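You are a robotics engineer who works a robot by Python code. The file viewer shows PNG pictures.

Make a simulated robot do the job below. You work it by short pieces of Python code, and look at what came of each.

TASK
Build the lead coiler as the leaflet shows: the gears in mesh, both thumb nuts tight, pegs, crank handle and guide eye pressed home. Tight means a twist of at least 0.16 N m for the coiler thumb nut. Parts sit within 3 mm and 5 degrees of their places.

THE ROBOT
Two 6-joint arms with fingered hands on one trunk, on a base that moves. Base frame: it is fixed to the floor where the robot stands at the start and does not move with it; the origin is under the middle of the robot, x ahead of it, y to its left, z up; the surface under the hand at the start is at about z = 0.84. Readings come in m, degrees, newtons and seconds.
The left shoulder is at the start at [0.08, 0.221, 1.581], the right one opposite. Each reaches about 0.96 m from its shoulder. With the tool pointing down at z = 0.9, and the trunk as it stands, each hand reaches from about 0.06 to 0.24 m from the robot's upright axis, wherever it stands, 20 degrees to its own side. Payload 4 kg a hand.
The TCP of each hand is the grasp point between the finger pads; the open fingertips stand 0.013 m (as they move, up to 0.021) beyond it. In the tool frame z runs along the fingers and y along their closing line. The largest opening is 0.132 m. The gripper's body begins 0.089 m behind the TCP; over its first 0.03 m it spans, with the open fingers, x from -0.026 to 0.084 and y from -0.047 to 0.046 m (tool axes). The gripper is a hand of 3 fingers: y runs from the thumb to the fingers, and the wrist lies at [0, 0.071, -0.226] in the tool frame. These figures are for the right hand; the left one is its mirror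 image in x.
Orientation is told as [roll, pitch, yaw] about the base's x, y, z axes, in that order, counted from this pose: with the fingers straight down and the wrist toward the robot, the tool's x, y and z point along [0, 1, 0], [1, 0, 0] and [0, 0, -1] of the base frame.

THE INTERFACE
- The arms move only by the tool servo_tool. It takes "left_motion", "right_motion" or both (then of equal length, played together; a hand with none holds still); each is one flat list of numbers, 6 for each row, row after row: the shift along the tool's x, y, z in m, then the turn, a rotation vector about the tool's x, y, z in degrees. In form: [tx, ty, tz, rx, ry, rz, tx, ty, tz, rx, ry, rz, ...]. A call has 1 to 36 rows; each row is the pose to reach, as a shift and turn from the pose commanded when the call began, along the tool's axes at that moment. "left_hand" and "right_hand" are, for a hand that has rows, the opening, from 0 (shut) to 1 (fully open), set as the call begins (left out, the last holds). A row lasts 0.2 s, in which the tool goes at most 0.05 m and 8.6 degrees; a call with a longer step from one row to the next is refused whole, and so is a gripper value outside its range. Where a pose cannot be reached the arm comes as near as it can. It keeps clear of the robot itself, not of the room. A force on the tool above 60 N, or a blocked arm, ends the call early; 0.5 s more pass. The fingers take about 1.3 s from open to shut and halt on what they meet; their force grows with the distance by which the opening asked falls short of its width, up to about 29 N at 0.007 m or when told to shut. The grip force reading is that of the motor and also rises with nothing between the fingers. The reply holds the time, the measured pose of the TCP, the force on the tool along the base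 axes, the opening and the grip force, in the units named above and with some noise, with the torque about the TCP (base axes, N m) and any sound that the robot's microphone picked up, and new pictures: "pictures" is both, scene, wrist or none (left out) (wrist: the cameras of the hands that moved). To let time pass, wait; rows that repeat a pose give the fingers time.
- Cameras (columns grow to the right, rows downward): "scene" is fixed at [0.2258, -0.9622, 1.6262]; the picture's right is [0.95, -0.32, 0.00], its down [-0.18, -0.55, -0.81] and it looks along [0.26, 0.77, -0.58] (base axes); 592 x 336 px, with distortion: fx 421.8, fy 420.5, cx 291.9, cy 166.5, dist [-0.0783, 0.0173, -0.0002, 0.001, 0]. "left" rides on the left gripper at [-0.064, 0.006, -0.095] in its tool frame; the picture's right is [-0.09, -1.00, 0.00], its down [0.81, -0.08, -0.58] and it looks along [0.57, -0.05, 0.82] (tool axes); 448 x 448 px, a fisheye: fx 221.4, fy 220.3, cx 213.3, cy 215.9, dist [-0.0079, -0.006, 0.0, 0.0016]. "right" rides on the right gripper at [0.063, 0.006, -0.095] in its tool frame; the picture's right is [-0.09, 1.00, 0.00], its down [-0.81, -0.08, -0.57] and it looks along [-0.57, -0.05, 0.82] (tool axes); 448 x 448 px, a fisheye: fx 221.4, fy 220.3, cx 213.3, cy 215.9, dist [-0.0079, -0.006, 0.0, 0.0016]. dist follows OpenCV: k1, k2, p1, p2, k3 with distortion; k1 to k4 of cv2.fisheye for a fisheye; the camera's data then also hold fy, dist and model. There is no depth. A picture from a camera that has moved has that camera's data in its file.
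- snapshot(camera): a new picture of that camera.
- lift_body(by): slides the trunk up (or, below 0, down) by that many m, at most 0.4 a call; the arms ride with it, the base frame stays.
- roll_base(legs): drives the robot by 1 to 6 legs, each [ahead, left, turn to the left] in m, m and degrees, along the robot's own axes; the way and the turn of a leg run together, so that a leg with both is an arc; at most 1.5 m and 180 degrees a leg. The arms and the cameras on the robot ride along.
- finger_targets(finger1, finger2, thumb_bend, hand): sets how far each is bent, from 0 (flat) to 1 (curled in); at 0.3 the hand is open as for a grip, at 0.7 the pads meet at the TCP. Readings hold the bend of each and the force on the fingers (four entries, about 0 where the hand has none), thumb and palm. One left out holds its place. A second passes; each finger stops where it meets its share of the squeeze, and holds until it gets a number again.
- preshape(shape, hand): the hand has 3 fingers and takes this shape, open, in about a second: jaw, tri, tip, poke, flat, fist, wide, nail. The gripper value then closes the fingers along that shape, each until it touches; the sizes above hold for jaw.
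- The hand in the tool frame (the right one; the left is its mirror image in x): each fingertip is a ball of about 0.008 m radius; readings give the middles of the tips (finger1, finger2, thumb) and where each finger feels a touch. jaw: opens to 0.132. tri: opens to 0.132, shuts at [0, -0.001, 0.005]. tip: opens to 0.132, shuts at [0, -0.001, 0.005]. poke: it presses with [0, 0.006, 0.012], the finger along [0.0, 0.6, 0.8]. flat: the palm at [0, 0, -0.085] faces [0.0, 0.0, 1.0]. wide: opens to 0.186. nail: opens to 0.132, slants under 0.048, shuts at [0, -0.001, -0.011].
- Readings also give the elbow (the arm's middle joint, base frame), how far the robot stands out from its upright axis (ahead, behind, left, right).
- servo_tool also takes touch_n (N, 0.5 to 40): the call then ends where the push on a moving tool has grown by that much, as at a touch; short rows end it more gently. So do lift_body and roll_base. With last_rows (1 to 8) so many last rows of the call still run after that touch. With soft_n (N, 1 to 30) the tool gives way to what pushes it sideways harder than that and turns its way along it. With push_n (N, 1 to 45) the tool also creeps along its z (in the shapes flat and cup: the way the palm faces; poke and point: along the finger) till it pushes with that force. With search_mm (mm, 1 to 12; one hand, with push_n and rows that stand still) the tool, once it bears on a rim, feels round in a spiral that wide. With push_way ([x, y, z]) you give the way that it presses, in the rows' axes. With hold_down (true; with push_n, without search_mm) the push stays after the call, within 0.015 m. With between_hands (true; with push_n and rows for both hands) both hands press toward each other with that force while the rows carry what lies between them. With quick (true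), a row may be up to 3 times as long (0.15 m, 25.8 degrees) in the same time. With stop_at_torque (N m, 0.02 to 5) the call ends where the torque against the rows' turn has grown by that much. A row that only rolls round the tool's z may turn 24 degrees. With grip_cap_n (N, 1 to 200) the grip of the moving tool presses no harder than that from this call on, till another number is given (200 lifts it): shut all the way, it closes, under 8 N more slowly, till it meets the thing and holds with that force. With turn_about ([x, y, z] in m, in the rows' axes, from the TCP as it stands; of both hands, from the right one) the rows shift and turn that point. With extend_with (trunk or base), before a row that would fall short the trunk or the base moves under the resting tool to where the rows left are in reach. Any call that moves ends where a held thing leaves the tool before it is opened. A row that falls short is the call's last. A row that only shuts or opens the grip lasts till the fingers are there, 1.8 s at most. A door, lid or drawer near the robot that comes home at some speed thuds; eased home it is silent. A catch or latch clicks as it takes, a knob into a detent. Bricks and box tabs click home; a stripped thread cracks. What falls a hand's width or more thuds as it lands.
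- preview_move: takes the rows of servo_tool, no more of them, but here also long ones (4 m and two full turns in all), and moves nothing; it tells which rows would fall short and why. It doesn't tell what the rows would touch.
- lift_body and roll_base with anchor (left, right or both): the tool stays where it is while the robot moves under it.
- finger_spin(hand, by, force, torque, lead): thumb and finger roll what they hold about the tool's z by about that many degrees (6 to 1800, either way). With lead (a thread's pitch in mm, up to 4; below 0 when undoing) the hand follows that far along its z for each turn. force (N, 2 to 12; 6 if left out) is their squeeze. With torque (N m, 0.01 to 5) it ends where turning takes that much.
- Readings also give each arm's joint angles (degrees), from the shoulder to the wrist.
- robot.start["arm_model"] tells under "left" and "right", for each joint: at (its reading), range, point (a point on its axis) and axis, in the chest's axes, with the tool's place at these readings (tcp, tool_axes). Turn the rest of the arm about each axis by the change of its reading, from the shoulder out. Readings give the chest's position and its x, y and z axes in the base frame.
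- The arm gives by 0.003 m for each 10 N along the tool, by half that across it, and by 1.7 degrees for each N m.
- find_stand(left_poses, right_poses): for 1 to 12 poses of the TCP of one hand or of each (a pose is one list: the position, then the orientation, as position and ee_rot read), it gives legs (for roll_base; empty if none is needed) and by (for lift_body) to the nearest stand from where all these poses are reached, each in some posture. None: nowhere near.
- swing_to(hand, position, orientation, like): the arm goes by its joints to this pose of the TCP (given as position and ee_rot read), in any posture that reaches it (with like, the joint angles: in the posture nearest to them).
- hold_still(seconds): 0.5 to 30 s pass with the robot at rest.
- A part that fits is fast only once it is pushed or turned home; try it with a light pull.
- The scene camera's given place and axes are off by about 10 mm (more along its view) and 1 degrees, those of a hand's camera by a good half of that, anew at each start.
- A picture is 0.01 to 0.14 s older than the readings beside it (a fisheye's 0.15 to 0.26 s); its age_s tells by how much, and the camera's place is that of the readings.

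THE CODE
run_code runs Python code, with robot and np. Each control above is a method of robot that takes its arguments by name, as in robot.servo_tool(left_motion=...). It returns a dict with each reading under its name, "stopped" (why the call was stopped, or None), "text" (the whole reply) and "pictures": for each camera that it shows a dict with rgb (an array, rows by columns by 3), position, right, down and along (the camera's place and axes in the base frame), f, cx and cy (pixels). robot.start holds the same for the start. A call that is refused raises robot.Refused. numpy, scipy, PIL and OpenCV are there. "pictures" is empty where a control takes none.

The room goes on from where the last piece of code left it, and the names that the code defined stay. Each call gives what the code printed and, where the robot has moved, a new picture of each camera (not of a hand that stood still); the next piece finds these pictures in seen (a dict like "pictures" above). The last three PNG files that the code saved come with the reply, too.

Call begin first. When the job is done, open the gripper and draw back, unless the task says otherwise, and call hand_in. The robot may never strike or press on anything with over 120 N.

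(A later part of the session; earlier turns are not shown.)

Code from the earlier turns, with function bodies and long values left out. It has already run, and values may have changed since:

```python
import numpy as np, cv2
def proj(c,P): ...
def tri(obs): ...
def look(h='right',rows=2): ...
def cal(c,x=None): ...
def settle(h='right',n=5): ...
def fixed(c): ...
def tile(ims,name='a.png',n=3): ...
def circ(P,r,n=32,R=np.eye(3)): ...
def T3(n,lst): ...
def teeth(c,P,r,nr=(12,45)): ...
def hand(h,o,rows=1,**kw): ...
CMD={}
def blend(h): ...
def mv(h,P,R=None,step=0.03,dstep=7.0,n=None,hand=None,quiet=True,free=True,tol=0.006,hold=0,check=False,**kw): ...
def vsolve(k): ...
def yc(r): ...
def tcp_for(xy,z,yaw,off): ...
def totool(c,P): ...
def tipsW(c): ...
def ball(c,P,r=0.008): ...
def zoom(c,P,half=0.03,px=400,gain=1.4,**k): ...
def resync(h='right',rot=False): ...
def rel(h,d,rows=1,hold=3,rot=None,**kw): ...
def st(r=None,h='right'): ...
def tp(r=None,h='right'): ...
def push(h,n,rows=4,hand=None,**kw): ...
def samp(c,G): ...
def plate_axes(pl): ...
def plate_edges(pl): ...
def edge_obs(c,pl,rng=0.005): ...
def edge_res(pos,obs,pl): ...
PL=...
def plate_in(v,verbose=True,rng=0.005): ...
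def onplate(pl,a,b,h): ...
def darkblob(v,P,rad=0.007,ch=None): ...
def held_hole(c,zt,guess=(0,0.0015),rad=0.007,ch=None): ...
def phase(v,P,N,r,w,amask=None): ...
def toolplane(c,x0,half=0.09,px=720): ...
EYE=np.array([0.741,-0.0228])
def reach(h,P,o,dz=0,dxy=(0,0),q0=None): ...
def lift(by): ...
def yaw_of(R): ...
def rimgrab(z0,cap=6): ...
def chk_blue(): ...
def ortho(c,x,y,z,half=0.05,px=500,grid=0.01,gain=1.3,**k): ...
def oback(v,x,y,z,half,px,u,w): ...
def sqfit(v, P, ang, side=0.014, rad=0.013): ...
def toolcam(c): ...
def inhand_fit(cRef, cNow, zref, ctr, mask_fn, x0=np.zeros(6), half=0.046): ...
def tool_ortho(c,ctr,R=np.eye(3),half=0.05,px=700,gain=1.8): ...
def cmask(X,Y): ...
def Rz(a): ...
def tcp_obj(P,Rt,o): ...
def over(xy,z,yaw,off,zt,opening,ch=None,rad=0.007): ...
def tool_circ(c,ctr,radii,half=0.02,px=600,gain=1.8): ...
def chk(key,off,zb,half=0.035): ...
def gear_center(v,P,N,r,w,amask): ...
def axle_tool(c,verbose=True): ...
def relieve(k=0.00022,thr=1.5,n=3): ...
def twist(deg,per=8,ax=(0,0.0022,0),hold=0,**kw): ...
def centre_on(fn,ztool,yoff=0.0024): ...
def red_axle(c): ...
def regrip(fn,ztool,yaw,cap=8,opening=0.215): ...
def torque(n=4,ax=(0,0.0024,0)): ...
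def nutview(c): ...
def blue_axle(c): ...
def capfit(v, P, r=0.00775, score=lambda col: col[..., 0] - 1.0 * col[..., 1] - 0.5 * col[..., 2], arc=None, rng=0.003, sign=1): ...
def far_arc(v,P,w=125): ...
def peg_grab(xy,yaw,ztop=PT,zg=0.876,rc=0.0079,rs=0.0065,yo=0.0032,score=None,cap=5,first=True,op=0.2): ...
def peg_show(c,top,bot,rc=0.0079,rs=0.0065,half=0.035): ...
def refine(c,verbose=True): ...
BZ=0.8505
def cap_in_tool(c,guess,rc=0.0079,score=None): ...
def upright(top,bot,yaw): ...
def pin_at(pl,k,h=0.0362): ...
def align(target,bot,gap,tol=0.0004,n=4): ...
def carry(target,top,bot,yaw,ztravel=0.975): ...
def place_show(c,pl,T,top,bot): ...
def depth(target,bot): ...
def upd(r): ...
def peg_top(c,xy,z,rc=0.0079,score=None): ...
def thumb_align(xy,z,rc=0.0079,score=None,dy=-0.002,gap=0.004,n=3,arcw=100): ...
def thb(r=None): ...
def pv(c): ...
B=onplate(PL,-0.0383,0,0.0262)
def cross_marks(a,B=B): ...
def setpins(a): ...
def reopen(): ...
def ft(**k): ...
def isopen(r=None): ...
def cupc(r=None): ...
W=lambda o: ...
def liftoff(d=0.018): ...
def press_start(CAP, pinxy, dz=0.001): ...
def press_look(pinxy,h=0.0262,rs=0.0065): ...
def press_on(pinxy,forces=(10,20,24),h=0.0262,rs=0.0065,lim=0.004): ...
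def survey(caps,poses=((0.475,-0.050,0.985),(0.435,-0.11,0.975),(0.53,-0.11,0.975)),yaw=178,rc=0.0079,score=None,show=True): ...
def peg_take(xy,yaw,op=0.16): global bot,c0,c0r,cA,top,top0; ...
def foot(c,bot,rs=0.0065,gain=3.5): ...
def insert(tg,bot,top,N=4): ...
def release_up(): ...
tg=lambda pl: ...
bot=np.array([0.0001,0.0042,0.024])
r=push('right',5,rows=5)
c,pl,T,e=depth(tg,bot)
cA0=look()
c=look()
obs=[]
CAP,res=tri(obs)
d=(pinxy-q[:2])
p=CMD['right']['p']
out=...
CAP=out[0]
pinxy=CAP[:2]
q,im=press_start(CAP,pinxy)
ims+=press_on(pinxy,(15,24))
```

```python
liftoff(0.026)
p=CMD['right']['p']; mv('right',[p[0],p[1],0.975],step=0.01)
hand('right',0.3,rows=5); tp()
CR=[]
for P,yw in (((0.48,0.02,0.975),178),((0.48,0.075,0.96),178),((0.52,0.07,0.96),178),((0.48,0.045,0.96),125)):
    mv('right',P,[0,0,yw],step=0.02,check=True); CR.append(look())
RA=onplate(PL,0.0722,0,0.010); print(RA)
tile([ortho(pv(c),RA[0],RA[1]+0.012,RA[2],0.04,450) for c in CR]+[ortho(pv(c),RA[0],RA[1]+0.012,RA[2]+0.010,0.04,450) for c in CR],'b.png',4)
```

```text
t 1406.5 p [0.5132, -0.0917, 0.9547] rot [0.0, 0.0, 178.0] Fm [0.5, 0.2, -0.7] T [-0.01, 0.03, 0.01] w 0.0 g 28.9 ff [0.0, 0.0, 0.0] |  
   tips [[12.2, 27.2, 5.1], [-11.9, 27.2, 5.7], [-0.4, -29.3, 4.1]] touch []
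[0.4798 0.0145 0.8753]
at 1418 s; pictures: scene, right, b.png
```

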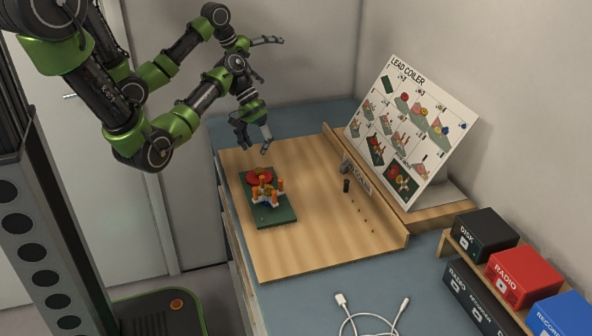

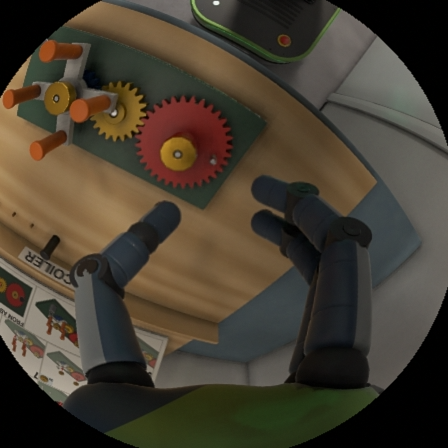

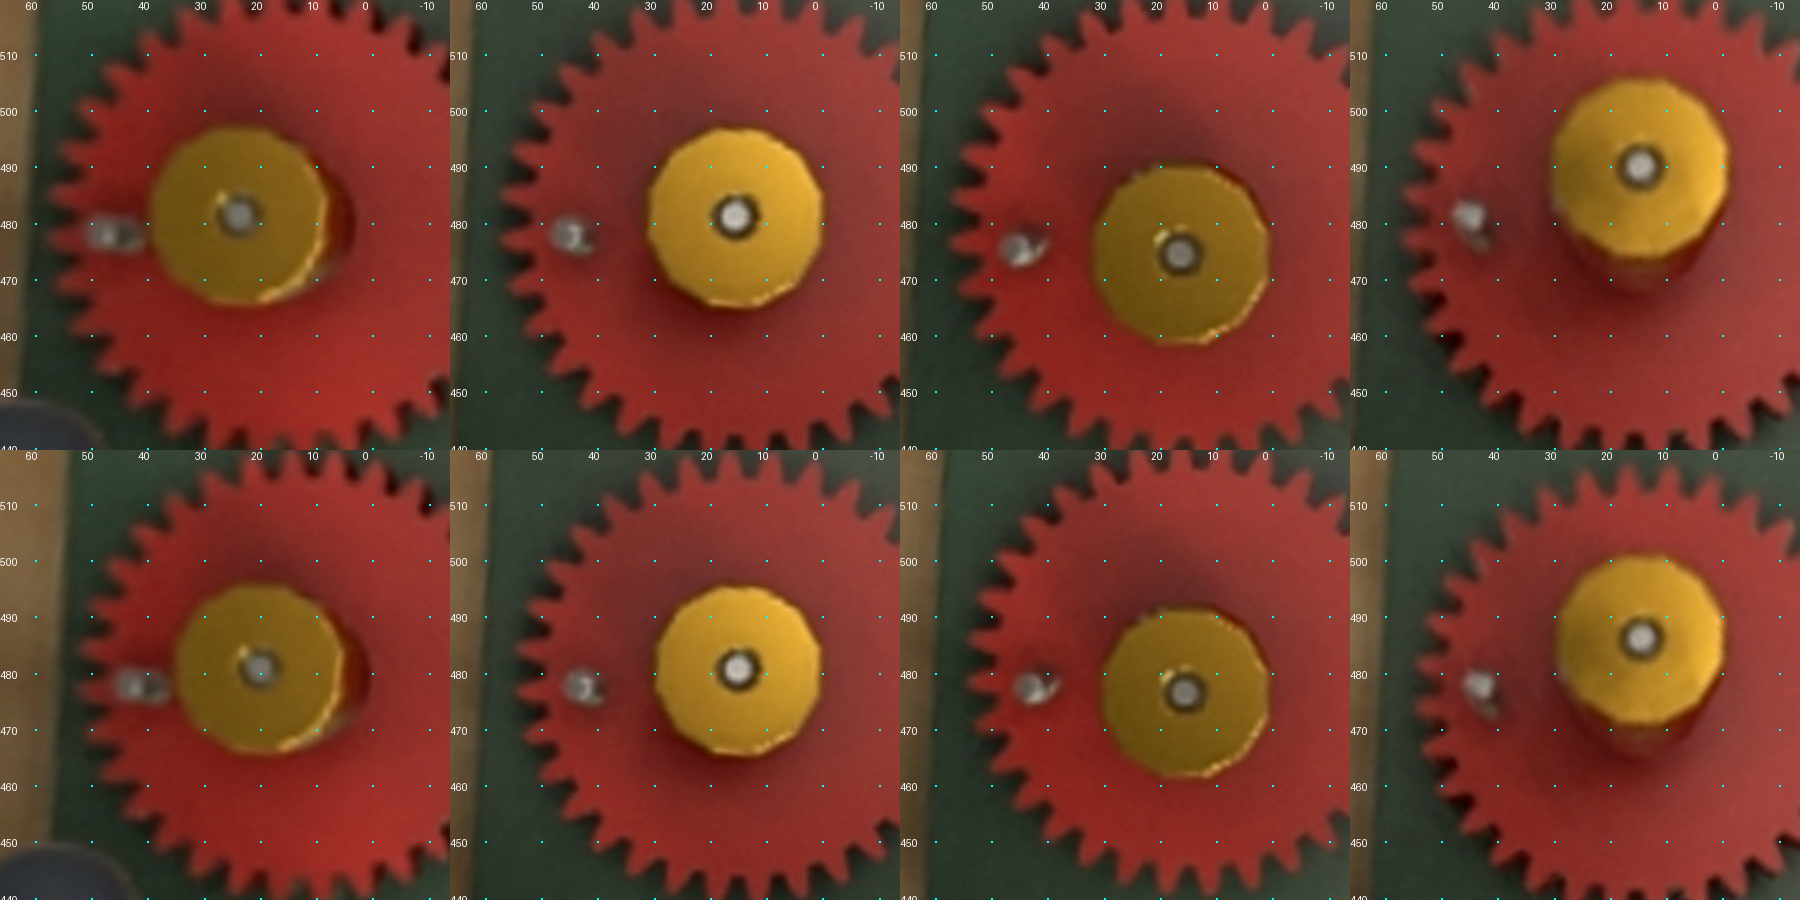

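```python
tile([ortho(pv(c),0.4778,0.0425,0.8853,0.01,450,grid=0.002,circles=[(0.4778,0.0425,0.0025)]) for c in CR]+[ortho(pv(c),0.4778,0.0425,0.8753,0.01,450,grid=0.002,circles=[(0.4778,0.0425,0.003)]) for c in CR],'a.png',4)
dark=lambda col:-col.mean(-1)
hand('right',0.2,rows=3)
mv('right',[0.60,-0.02,0.985],[0,0,165],step=0.02,check=True)
CH=[]
for P,yw in (((0.70,-0.05,0.965),165),((0.66,-0.09,0.945),165),((0.7095,-0.1097,0.94),165)):
    mv('right',P,[0,0,yw],step=0.02,check=True); CH.append(refine(look()))
obs=[]
for c in CH:
    v=cal(c); G=[0.7051,-0.1085,0.889]; P,r_,n_=capfit(v,G,0.0095,score=dark,arc=far_arc(v,G,110)); print(P,r_,n_); obs.append((v,*proj(v,P)))
HT,res=tri(obs); print(HT,res)
tile([zoom(cal(c),[0.7051,-0.1085,0.87],0.035,600,gain=2.5,marks=[circ(HT,0.0095),circ([HT[0],HT[1],BZ],0.0075)]) for c in CH],'b.png',3)
```

```text
refine 33 [ 1.07 -0.46 -0.35] 0.07
  refine 25 [ 0.7  -0.23 -1.08] 0.12
  refine 32 [ 0.49 -0.98 -0.51] 0.09
[ 0.7053 -0.1082  0.889 ] 0.009534550508317124 29
[ 0.7055 -0.1085  0.889 ] 0.00932623958077867 30
[ 0.7053 -0.1083  0.889 ] 0.00936435776489596 29
[ 0.7053 -0.1084  0.8892] [array([-0.2, -0.1]), array([0.2, 0.1]), array([-0.1,  0. ])]
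at 1427 s; pictures: scene, right, a.png, b.png
```

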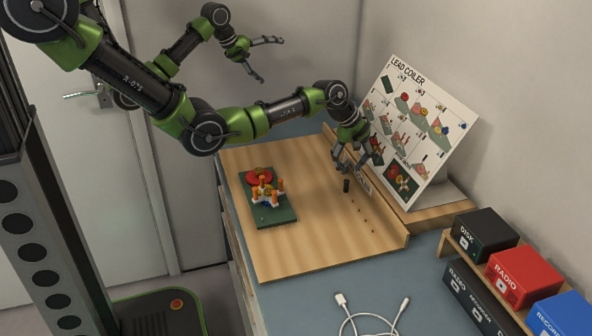

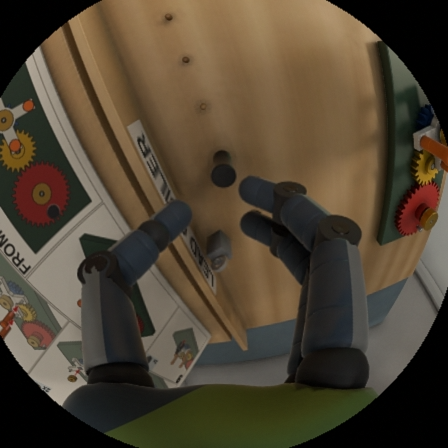

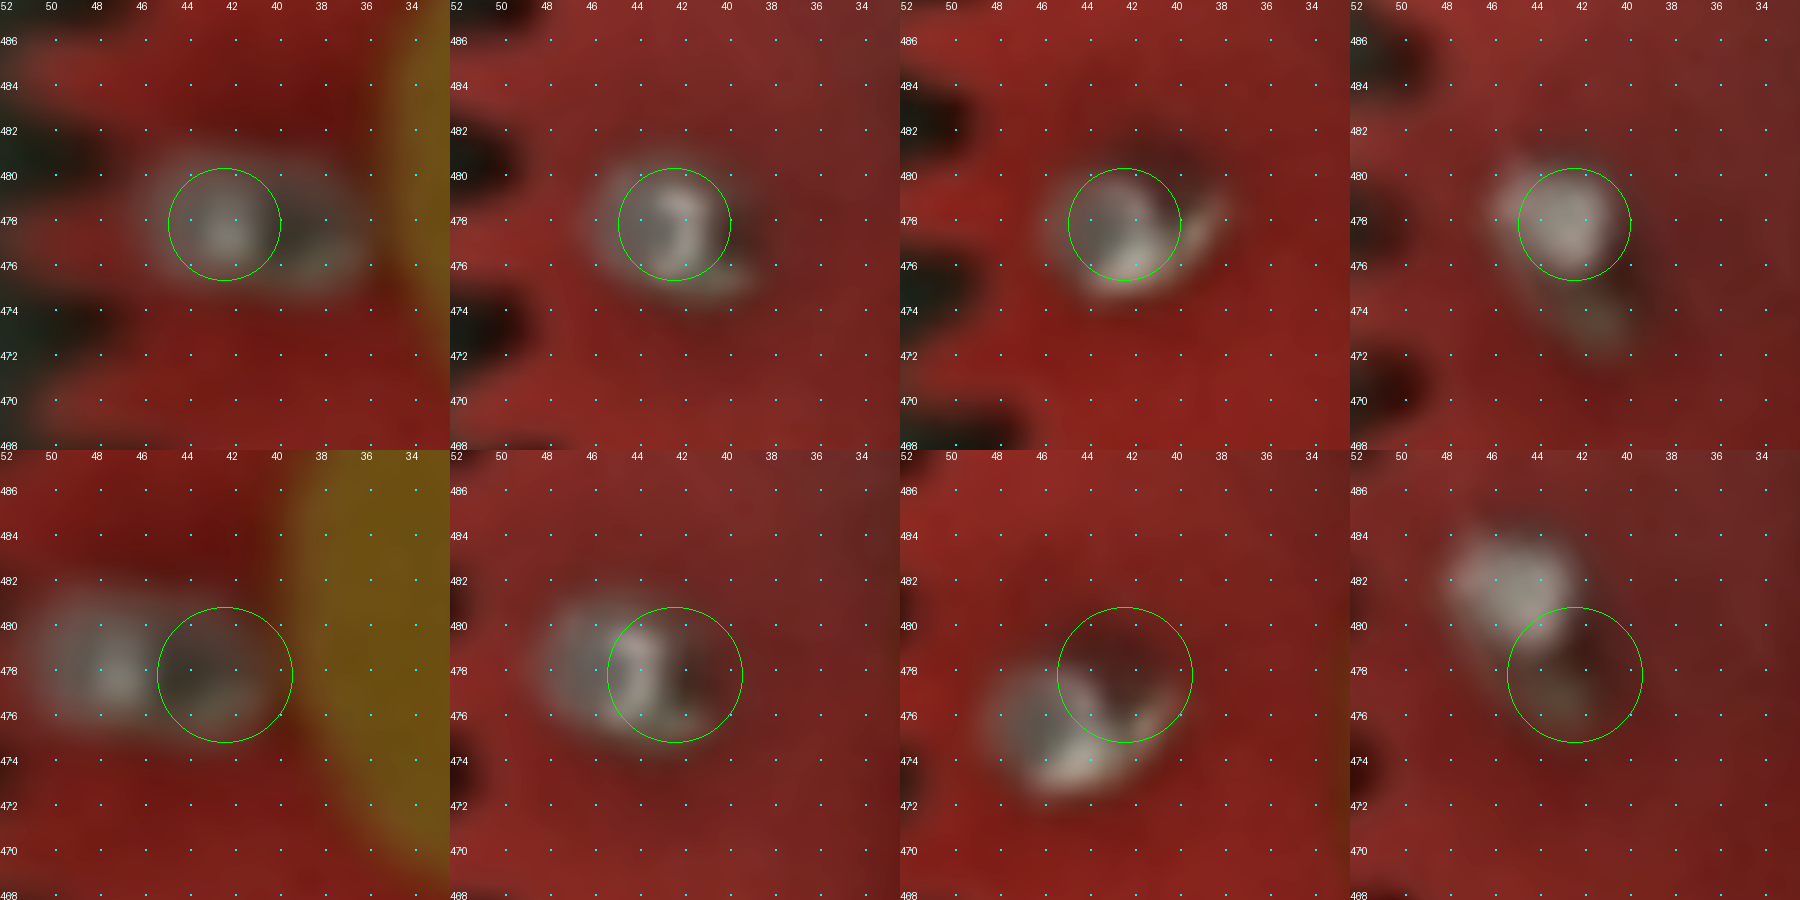

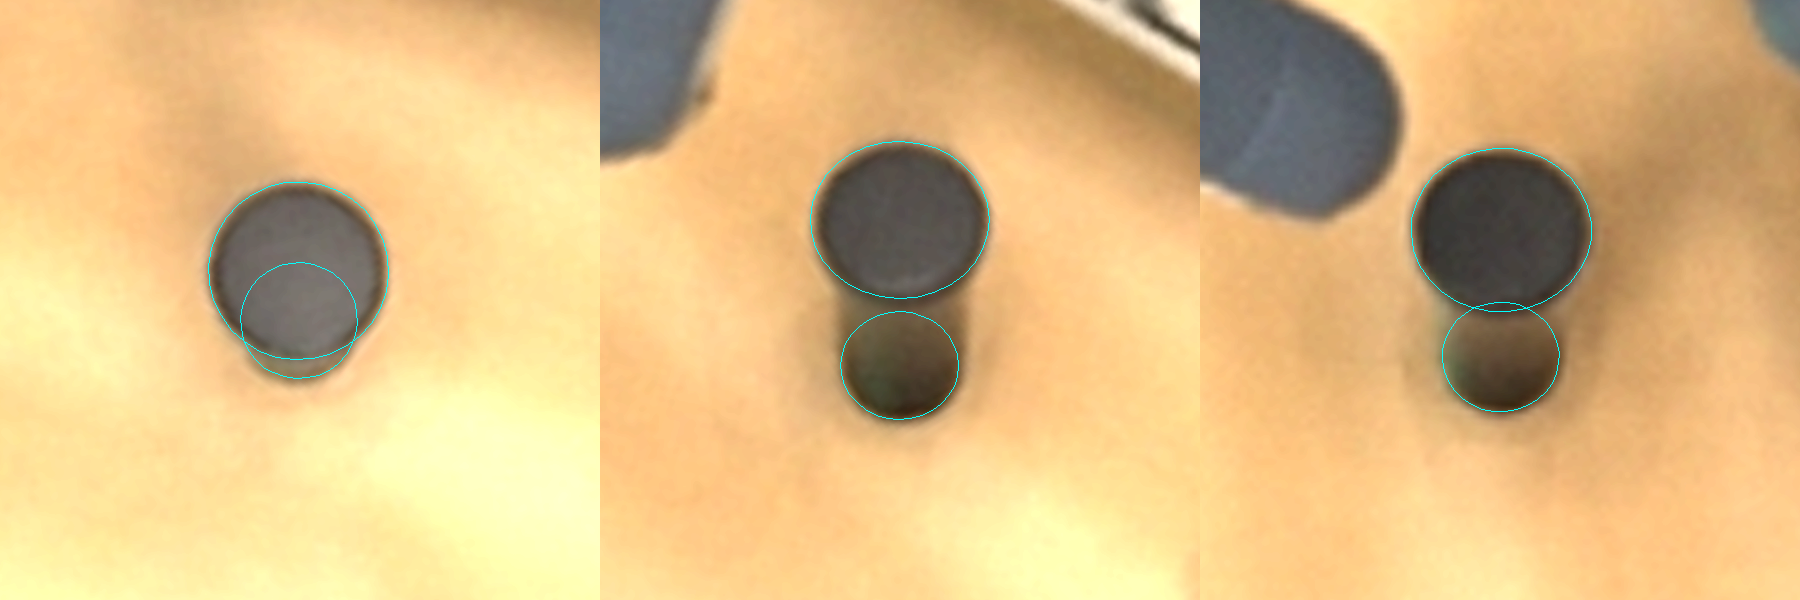

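```python
xy=(0.7053,-0.1084); HZ=0.8892
c0,cA,P,o=peg_grab(xy,165,ztop=HZ+0.0008,zg=0.879,rc=0.0094,yo=0.0038,score=dark,op=0.18)
c0r=refine(c0); zt=c0r['tp'][2]-HZ
top0,r_,n_=cap_in_tool(c0r,[0,0.0038,zt],0.0094,dark); bot=top0+c0r['tR'].T@[0,0,BZ-HZ]; print(top0,bot,r_,n_)
try:
    top,r_,n_=cap_in_tool(cA,top0,0.0094,dark); print('gripped',top,r_,n_)
except Exception as e: print(e); top=top0
tile([peg_show(c0r,top0,bot,0.0094,0.0075),peg_show(cA,top,bot,0.0094,0.0075),foot(c0,bot,0.0075,4).resize((700,700)),foot(cA,bot,0.0075,4).resize((700,700))],'b.png',2)
```

```text
seen [ 0.7047 -0.108   0.89  ] 9.19 33 [-0.8  4.9 20.7]
  seen [ 0.7046 -0.1081  0.89  ] 9.45 26 [  1.3   3.7 -11.1]
  seen [ 0.7046 -0.107   0.89  ] 9.51 26 [ -1.    4.2 -10.8]
  seen [ 0.7042 -0.1062  0.89  ] 9.46 26 [ -0.1   4.1 -10.9]
t 1437.1 p [0.708, -0.1073, 0.8786] rot [0.1, 0.1, 165.0] Fm [-0.09, 0.2, 0.47] T [0.01, 0.05, -0.02] w 0.006 g 4.8 ff [3.5, 2.7, 5.4] |  
   tips [[12.2, 12.9, 4.9], [-12.7, 8.8, 5.3], [0.9, -10.5, 3.6]] touch [[7.2, 9.0, 4.5], [-6.2, 7.1, 5.2], [1.0, -4.6, 3.9]]
t 1437.6 p [0.708, -0.1073, 0.8786] rot [0.1, 0.1, 165.0] Fm [-0.29, 0.24, 0.73] T [0.05, 0.01, 0.03] w 0.006 g 4.7 ff [3.6, 2.7, 5.5] |  
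  refine 13 [ 1.12 -1.85 -1.15] 0.18
[ 0.0001  0.0041 -0.0112] [0.0001 0.0042 0.0275] 0.009366845111385831 24
gripped [ 0.0004  0.0041 -0.0112] 0.0094583470593933 17
at 1438 s; pictures: scene, right, b.png
```

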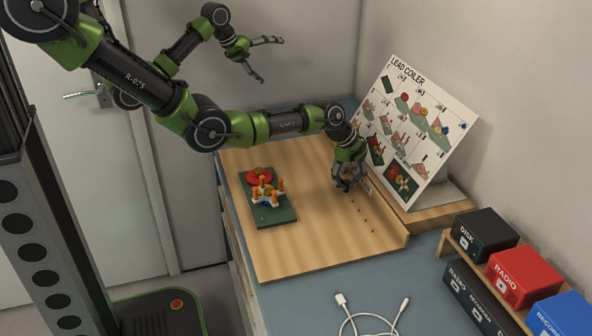

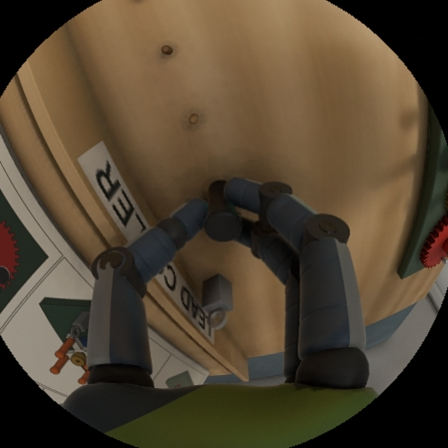

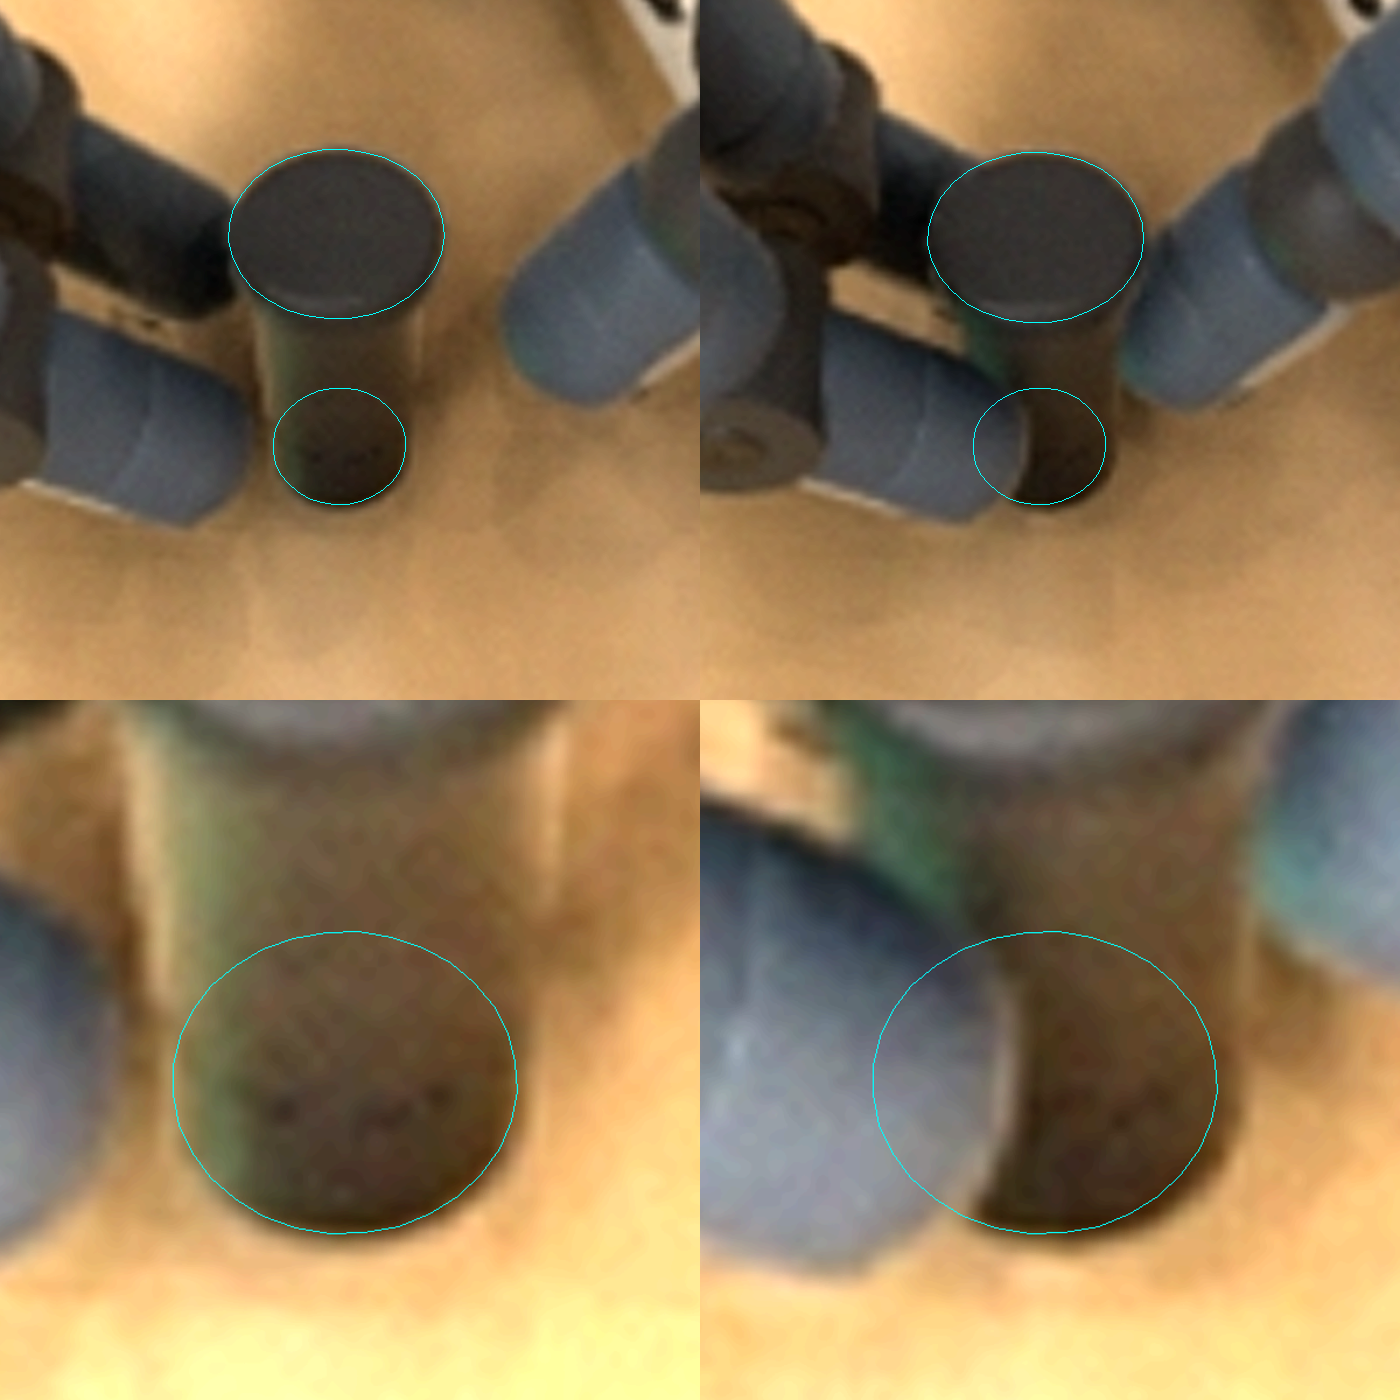

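```python
bot=np.array([0.0005,0.0034,0.0275])
r=rel('right',[0,0,0.016],rows=5,hold=1); st(); tp()
c=look(); top,r_,n_=cap_in_tool(c,top,0.0094,dark); print('lifted',np.round(top*1000,1),r_,n_)
tile([peg_show(c,top,bot,0.0094,0.0078),foot(c,bot,0.0078,3).resize((700,700))],'b.png',2)
```

```text
t 1439.1 p [0.7068, -0.109, 0.8948] rot [0.1, 0.1, 165.0] Fm [-1.0, 0.3, -0.3] T [0.0, -0.02, 0.04] w 0.0059 g 5.7 ff [3.4, 2.5, 5.2] |  
   tips [[12.2, 12.9, 4.9], [-12.7, 8.8, 5.3], [0.9, -10.5, 3.6]] touch [[7.5, 9.0, 4.3], [-5.4, 7.1, 4.4], [0.4, -4.3, 4.0]]
lifted [  0.7   3.7 -11.2] 0.009412462018465585 16
at 1440 s; pictures: scene, right, b.png
```

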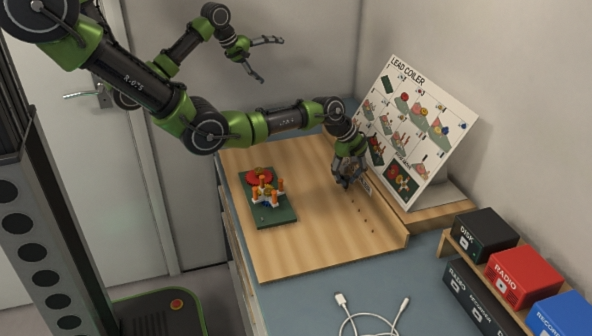

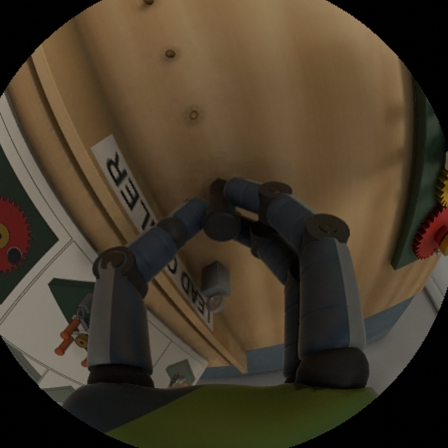

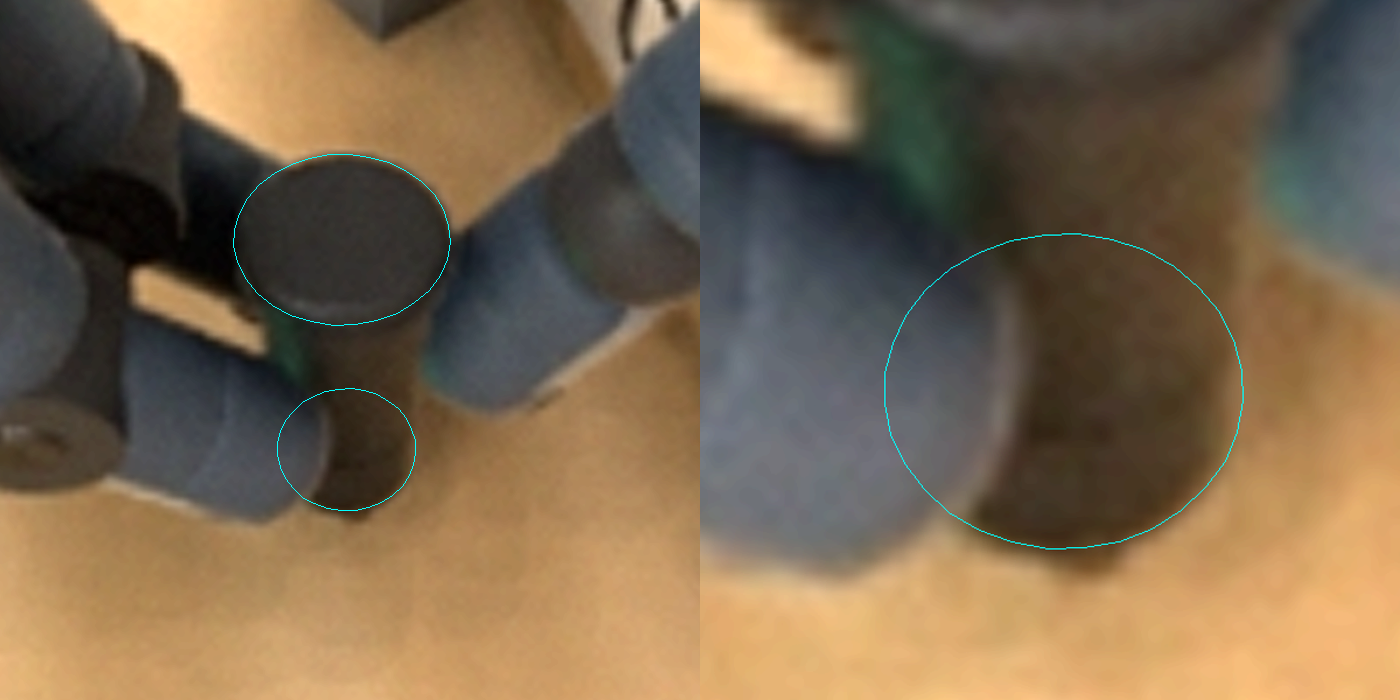

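```python
bot=np.array([0.0006,0.0036,0.0275])
RP=np.array([0.4777,0.0431,0.8853])
tg=lambda pl: RP+(onplate(pl,0.1008,0,0)-onplate(PL,0.1008,0,0))
carry(tg,top,bot,153)
c,v,pl,T,e=align(tg,bot,0.003); st(); tp()
def hshow(c,T):
    v=cal(c); W=lambda o:c['tp']+c['tR']@np.asarray(o)
    return zoom(v,T+[0,0,0.005],0.03,800,gain=2.2,marks=[circ(W(top),0.0094),circ(W(bot),0.0078),circ(T,0.003),circ(T-[0,0,0.01],0.003)])
tile([hshow(c,T)],'b.png',1)
```

```text
plate d [ 0.04  0.18 -0.05  1.35] n [2, 0, 33, 33] med 0.06
  err mm [ 0.95 -0.17 -7.86]
  plate d [-0.4   0.66  0.    0.9 ] n [3, 0, 32, 35] med 0.06
  err mm [-0.9   0.31 -2.61]
  plate d [-0.28  0.63  0.01  0.78] n [3, 0, 32, 35] med 0.06
  err mm [-0.28 -0.02 -3.13]
t 1449.8 p [0.4813, 0.0427, 0.9167] rot [0.2, -0.3, 153.1] Fm [-0.43, 0.31, -0.29] T [0.0, 0.01, 0.0] w 0.0061 g 3.5 ff [3.5, 2.0, 3.8] |  
   tips [[12.2, 12.9, 4.9], [-12.0, 9.0, 4.9], [-0.3, -11.4, 3.6]] touch [[7.0, 7.8, 4.6], [-6.1, 6.9, 5.3], [1.6, -5.5, 3.2]]
at 1450 s; pictures: scene, right, b.png
```

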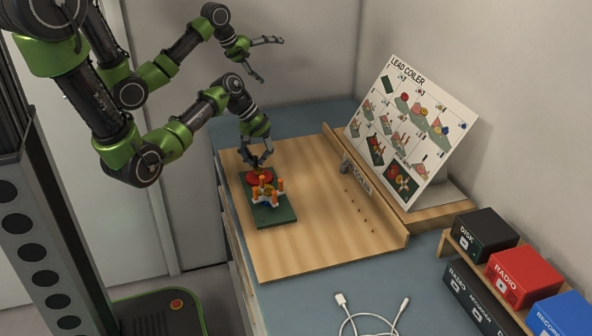

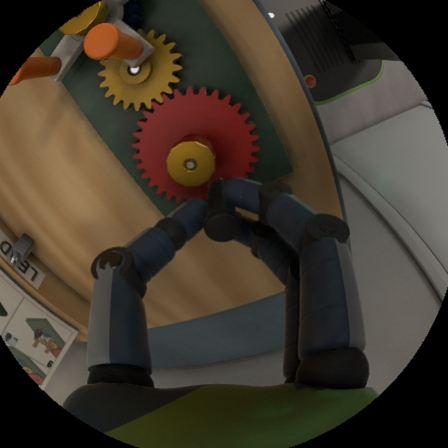

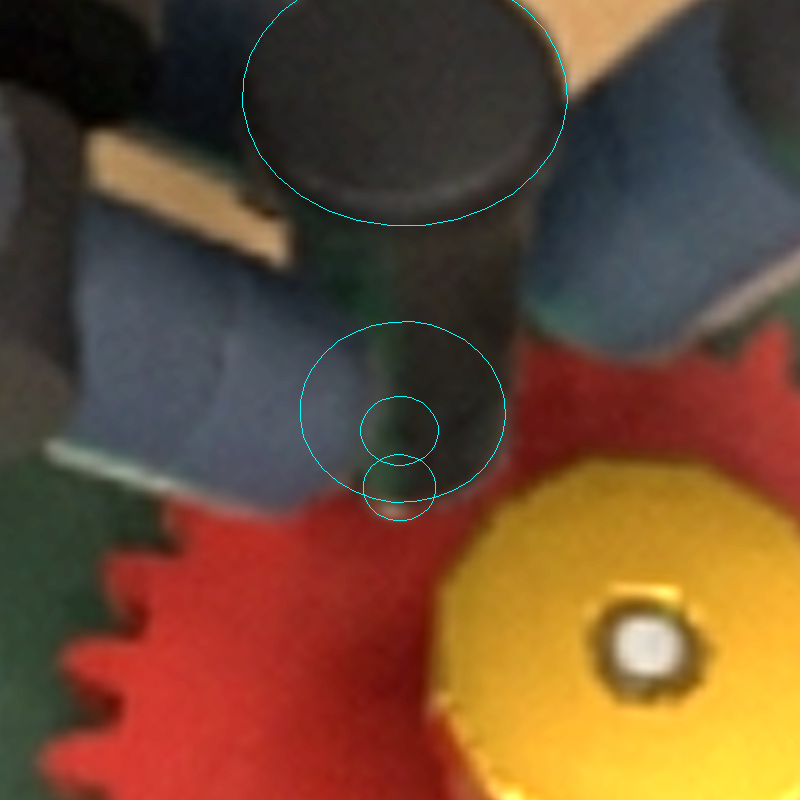

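```python
def axle_off(c):
    v=cal(c); pl=plate_in(v,False); A=onplate(pl,0.0722,0,0.0356)
    P,r_,n_=capfit(v,A,0.0025,score=lambda col:col[...,2],rng=0.0014); return (P-A)[:2]*1000,round(r_*1000,2),n_
for cc in CR+[c]: print(axle_off(cc))
bot=np.array([0.0008,0.0032,0.0275])
c,pl,T,e=insert(tg,bot,top); print(axle_off(c))
tile([hshow(c,T)],'b.png',1)
```

```text
(array([-0.0727, -0.0062]), np.float64(2.06), 48)
(array([ 0.0518, -0.0692]), np.float64(2.03), 48)
(array([-0.1399, -0.09  ]), np.float64(1.97), 47)
(array([ 0.4878, -0.0758]), np.float64(2.04), 48)
(array([0.2428, 0.1127]), np.float64(2.05), 48)
  err mm / depth [-0.54  0.57 -3.13]
t 1453.0 p [0.4803, 0.0416, 0.9053] rot [0.2, -0.3, 153.1] Fm [0.2, -0.3, 1.3] T [0.0, -0.03, -0.01] w 0.0061 g 3.8 ff [3.4, 2.2, 3.9] |  
  err mm / depth [0.7  0.75 8.23]
t 1454.0 p [0.4802, 0.0438, 0.9045] rot [0.2, -0.3, 153.1] Fm [0.1, 0.3, 0.1] T [-0.01, 0.02, -0.04] w 0.0061 g 3.6 ff [3.6, 2.0, 3.8] |  
   EXTRA {'heard': 'snap'}
t 1455.5 p [0.4818, 0.042, 0.9047] rot [0.2, -0.2, 153.1] Fm [0.16, -1.33, 2.79] T [0.0, -0.03, 0.01] w 0.0065 g 5.1 ff [4.9, 2.1, 5.9] |  {'heard': 'snap'}
   tips [[11.8, 12.8, 3.6], [-12.0, 9.0, 4.9], [-0.3, -11.4, 3.6]] touch [[9.0, 8.2, 3.8], [-6.1, 5.5, 5.4], [0.9, -4.9, 4.2]]
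  err mm / depth [-0.23  0.33  9.94]
t 1456.0 p [0.4818, 0.042, 0.9047] rot [0.2, -0.2, 153.1] Fm [-0.19, -1.55, 3.52] T [0.03, 0.0, 0.0] w 0.0066 g 5.1 ff [4.8, 2.2, 5.9] |  
(array([ 0.1277, -0.7191]), np.float64(2.05), 48)
at 1456 s; pictures: scene, right, b.png
```

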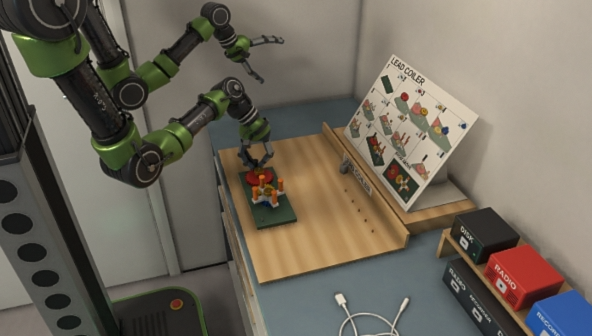

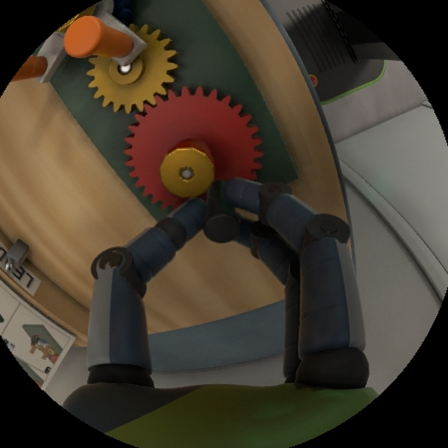

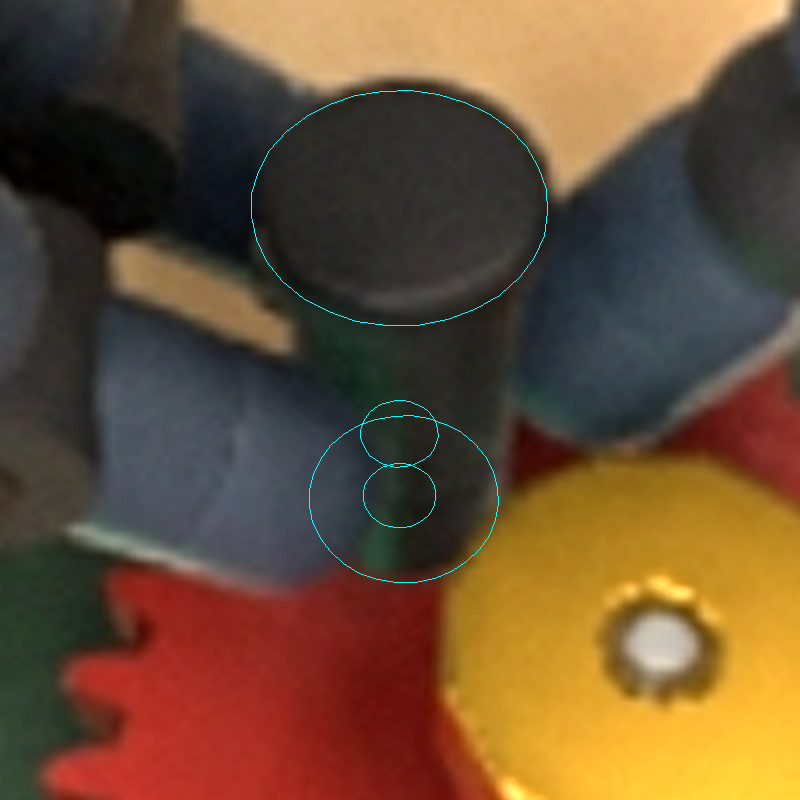

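```python
r=hand('right',0.13,rows=4); st(r); tp(r)
resync('right'); rel('right',[0,0,0.005],rows=2,hold=1)
r=hand('right',0.25,rows=3); st(r); tp(r)
p=CMD['right']['p']; mv('right',[p[0],p[1],0.96],step=0.008)
CK=[]
for P,yw in (((0.478,0.043,0.955),153),((0.48,0.095,0.96),178),((0.52,0.07,0.96),178),((0.478,0.043,0.955),120)):
    mv('right',P,[0,0,yw],step=0.02,check=True); CK.append(look())
obs=[]
for c in CK:
    try:
        ob,P,r_,n_=peg_top(c,RP[:2],0.914,0.0094,lambda col:-col[...,0]); print(P,round(r_*1000,2),n_)
        if n_>=18: obs.append(ob)
    except Exception as e: print(e)
CAP,res=tri(obs); print(CAP,res)
tile([zoom(pv(c),[*RP[:2],0.895],0.035,450,gain=2.2,marks=[circ(CAP,0.0094),circ([*RP[:2],0.8753],0.0078)]) for c in CK],'b.png',4)
```

```text
t 1458.0 p [0.4821, 0.0419, 0.9047] rot [0.2, -0.3, 153.1] Fm [0.23, -0.28, 0.49] T [-0.01, -0.03, 0.01] w 0.0163 g 0.0 ff [0.0, 0.0, 0.1] |  
   tips [[11.9, 16.2, 5.6], [-12.0, 16.6, 5.1], [-0.6, -17.7, 4.2]] touch []
t 1460.0 p [0.4801, 0.0429, 0.9081] rot [0.2, -0.3, 153.1] Fm [0.11, -0.03, 0.45] T [-0.01, -0.01, -0.01] w 0.031 g 0.0 ff [0.0, 0.1, 0.1] |  
   tips [[11.4, 24.2, 6.2], [-11.7, 23.9, 5.0], [0.0, -25.4, 3.6]] touch []
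[0.4783 0.0436 0.914 ] 9.66 30
[0.4777 0.0433 0.914 ] 9.67 18
[0.477  0.0432 0.914 ] 9.84 22
[0.4781 0.0434 0.914 ] 9.55 32
[0.4775 0.0429 0.9156] [array([ 0.4, -0.1]), array([ 0.1, -0.2]), array([-0.3,  0.3]), array([-0.3,  0.1])]
at 1469 s; pictures: scene, right, b.png
```

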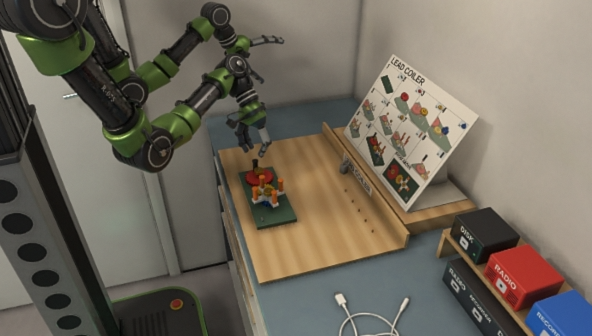

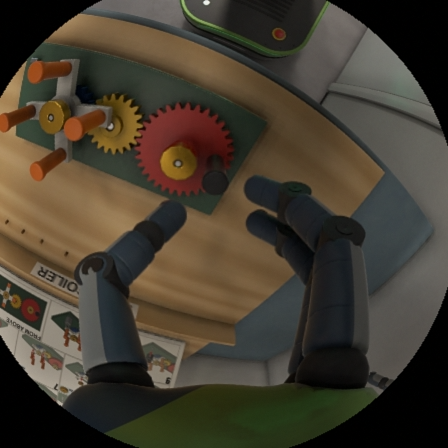

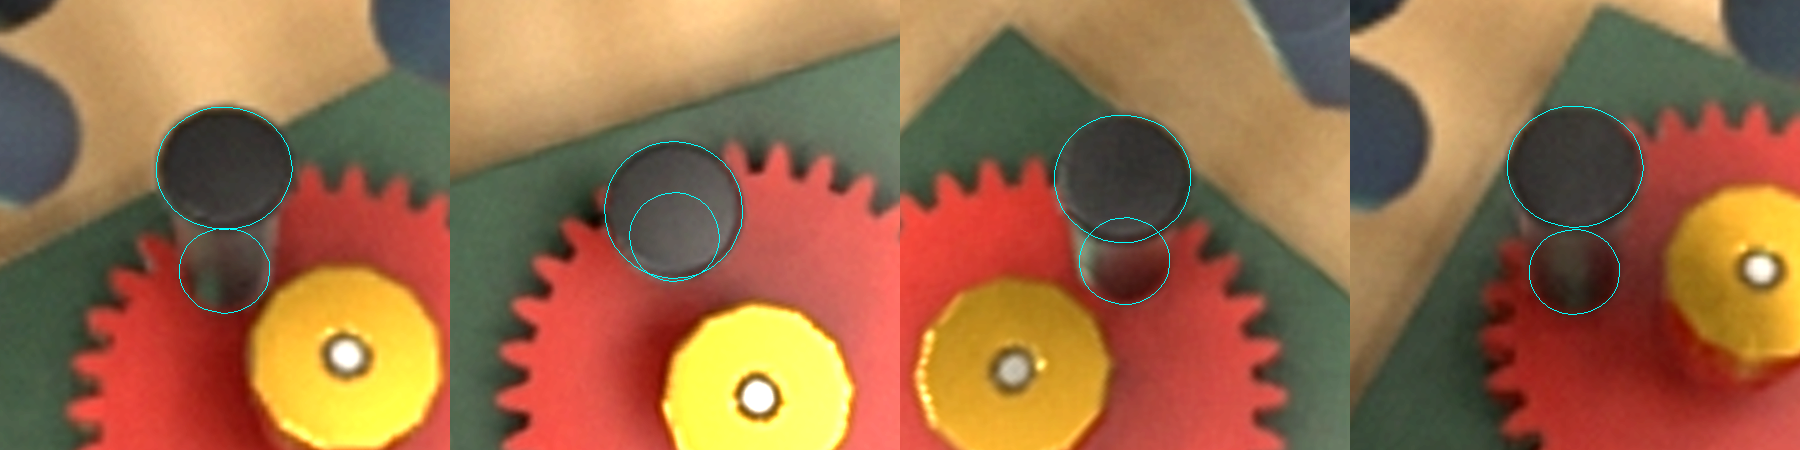

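```python
pinxy=CAP[:2].copy()
q,im=press_start(CAP,pinxy); ims=[]
ims+=press_on(pinxy,(10,18,24),h=0.010,rs=0.0078)
tile(ims,'b.png',3)
```

```text
tips [[11.4, 0.6, 3.1], [-11.5, 0.5, 2.8], [0.2, 0.9, 0.6]] touch []
  err [  0.3  -0.4 -26.7]
  err [-0.  -1.7 -2.3]
  err [-0.1  1.1 -1.8]
t 1476.1 p [0.4784, 0.043, 0.9304] rot [-0.3, 0.1, 119.9] Fm [-0.93, -0.26, 1.95] T [-0.03, -0.02, -0.01] w 0.0 g 28.8 ff [0.1, 0.0, 0.0] |  
   tips [[11.4, 0.6, 3.1], [-11.5, 0.5, 2.8], [0.2, 0.9, 0.6]] touch []
  tip in plate frame [0.4778 0.0426 0.9177] off pin [ 0.2 -0.3] F [-0.3, -0.2, 3.9]
t 1478.0 p [0.4778, 0.0434, 0.9293] rot [-0.4, 0.1, 120.1] Fm [-1.86, 0.19, 8.42] T [-0.04, 0.03, -0.02] w 0.0 g 29.1 ff [0.0, 0.1, 0.1] |  
   tips [[11.5, -0.9, 1.7], [-11.8, 0.2, 2.1], [0.2, 0.9, 0.6]] touch []
  tip in plate frame [0.4775 0.0433 0.917 ] off pin [-0.   0.3] F [-3.1, 0.8, 10.7]
t 1479.9 p [0.4774, 0.0436, 0.9286] rot [-0.4, 0.1, 120.1] Fm [-3.89, 0.55, 15.85] T [-0.04, 0.06, -0.02] w 0.0 g 28.8 ff [0.0, 0.0, 0.0] |  
   tips [[11.5, -0.9, 1.7], [-11.8, 0.2, 2.1], [0.2, 0.9, 0.6]] touch []
  tip in plate frame [0.4774 0.0437 0.9165] off pin [-0.1  0.8] F [-4.5, 0.2, 17.4]
t 1481.8 p [0.4774, 0.0438, 0.9283] rot [-0.5, 0.1, 120.1] Fm [-4.7, -0.47, 22.31] T [-0.09, 0.06, -0.03] w 0.0 g 29.0 ff [0.0, 0.0, 0.0] |  
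   tips [[11.5, -0.9, 1.7], [-11.8, 0.2, 2.1], [0.2, 0.9, 0.6]] touch []
  tip in plate frame [0.4774 0.0439 0.9163] off pin [-0.2  0.9] F [-3.9, -0.9, 22.6]
at 1482 s; pictures: scene, right, b.png
```

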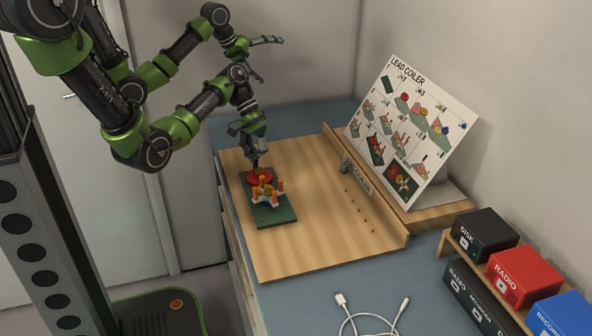

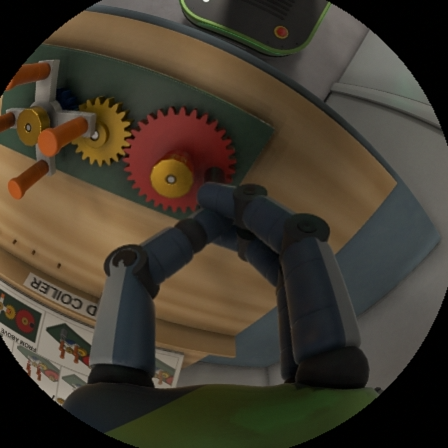

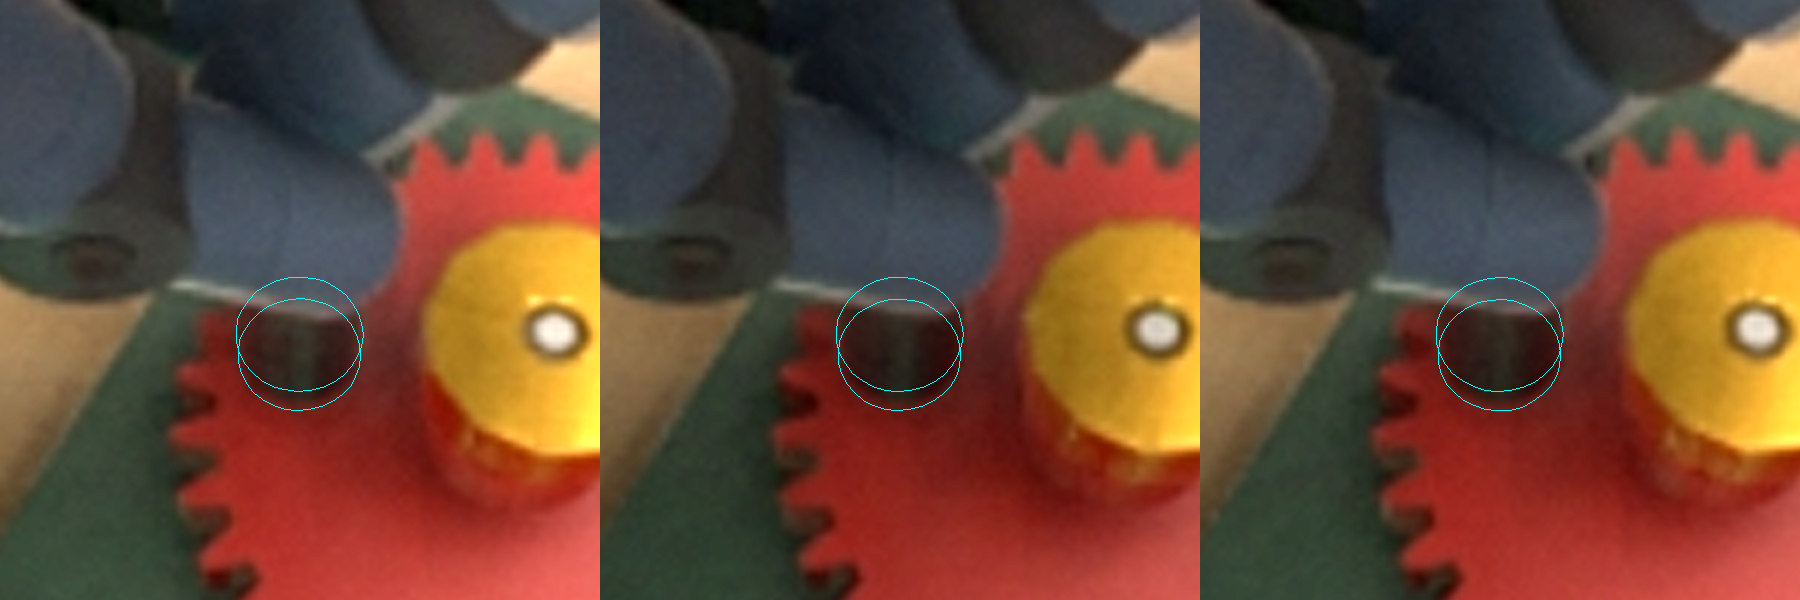

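```python
liftoff(0.026)
p=CMD['right']['p']; mv('right',[p[0],p[1],0.975],step=0.01)
hand('right',0.3,rows=5); tp()
mv('right',[0.60,0.02,0.985],[0,0,160],step=0.02,check=True)
CE=[]
for P,yw in (((0.70,0.03,0.955),170),((0.735,0.04,0.965),175),((0.70,-0.02,0.94),160),((0.67,-0.03,0.93),150)):
    mv('right',P,[0,0,yw],step=0.02,check=True); CE.append(refine(look()))
tile([zoom(cal(c),[*EYE,0.875],0.035,800,gain=2.5) for c in CE],'b.png',2)
```

```text
t 1483.5 p [0.4773, 0.0423, 0.9434] rot [-0.3, 0.1, 120.0] Fm [0.0, -0.3, -0.6] T [0.03, -0.02, -0.01] w 0.0 g 29.1 ff [0.0, 0.1, 0.1] |  
   tips [[12.1, 28.2, 5.2], [-12.4, 28.4, 5.4], [0.0, -29.2, 3.5]] touch []
  refine 20 [ 0.11  0.6  -0.25] 0.05
  refine 16 [ 0.97  0.29 -2.13] 0.07
  refine 28 [ 1.53 -0.16 -1.94] 0.07
  refine 26 [-0.19 -1.19 -1.63] 0.07
at 1497 s; pictures: scene, right, b.png
```

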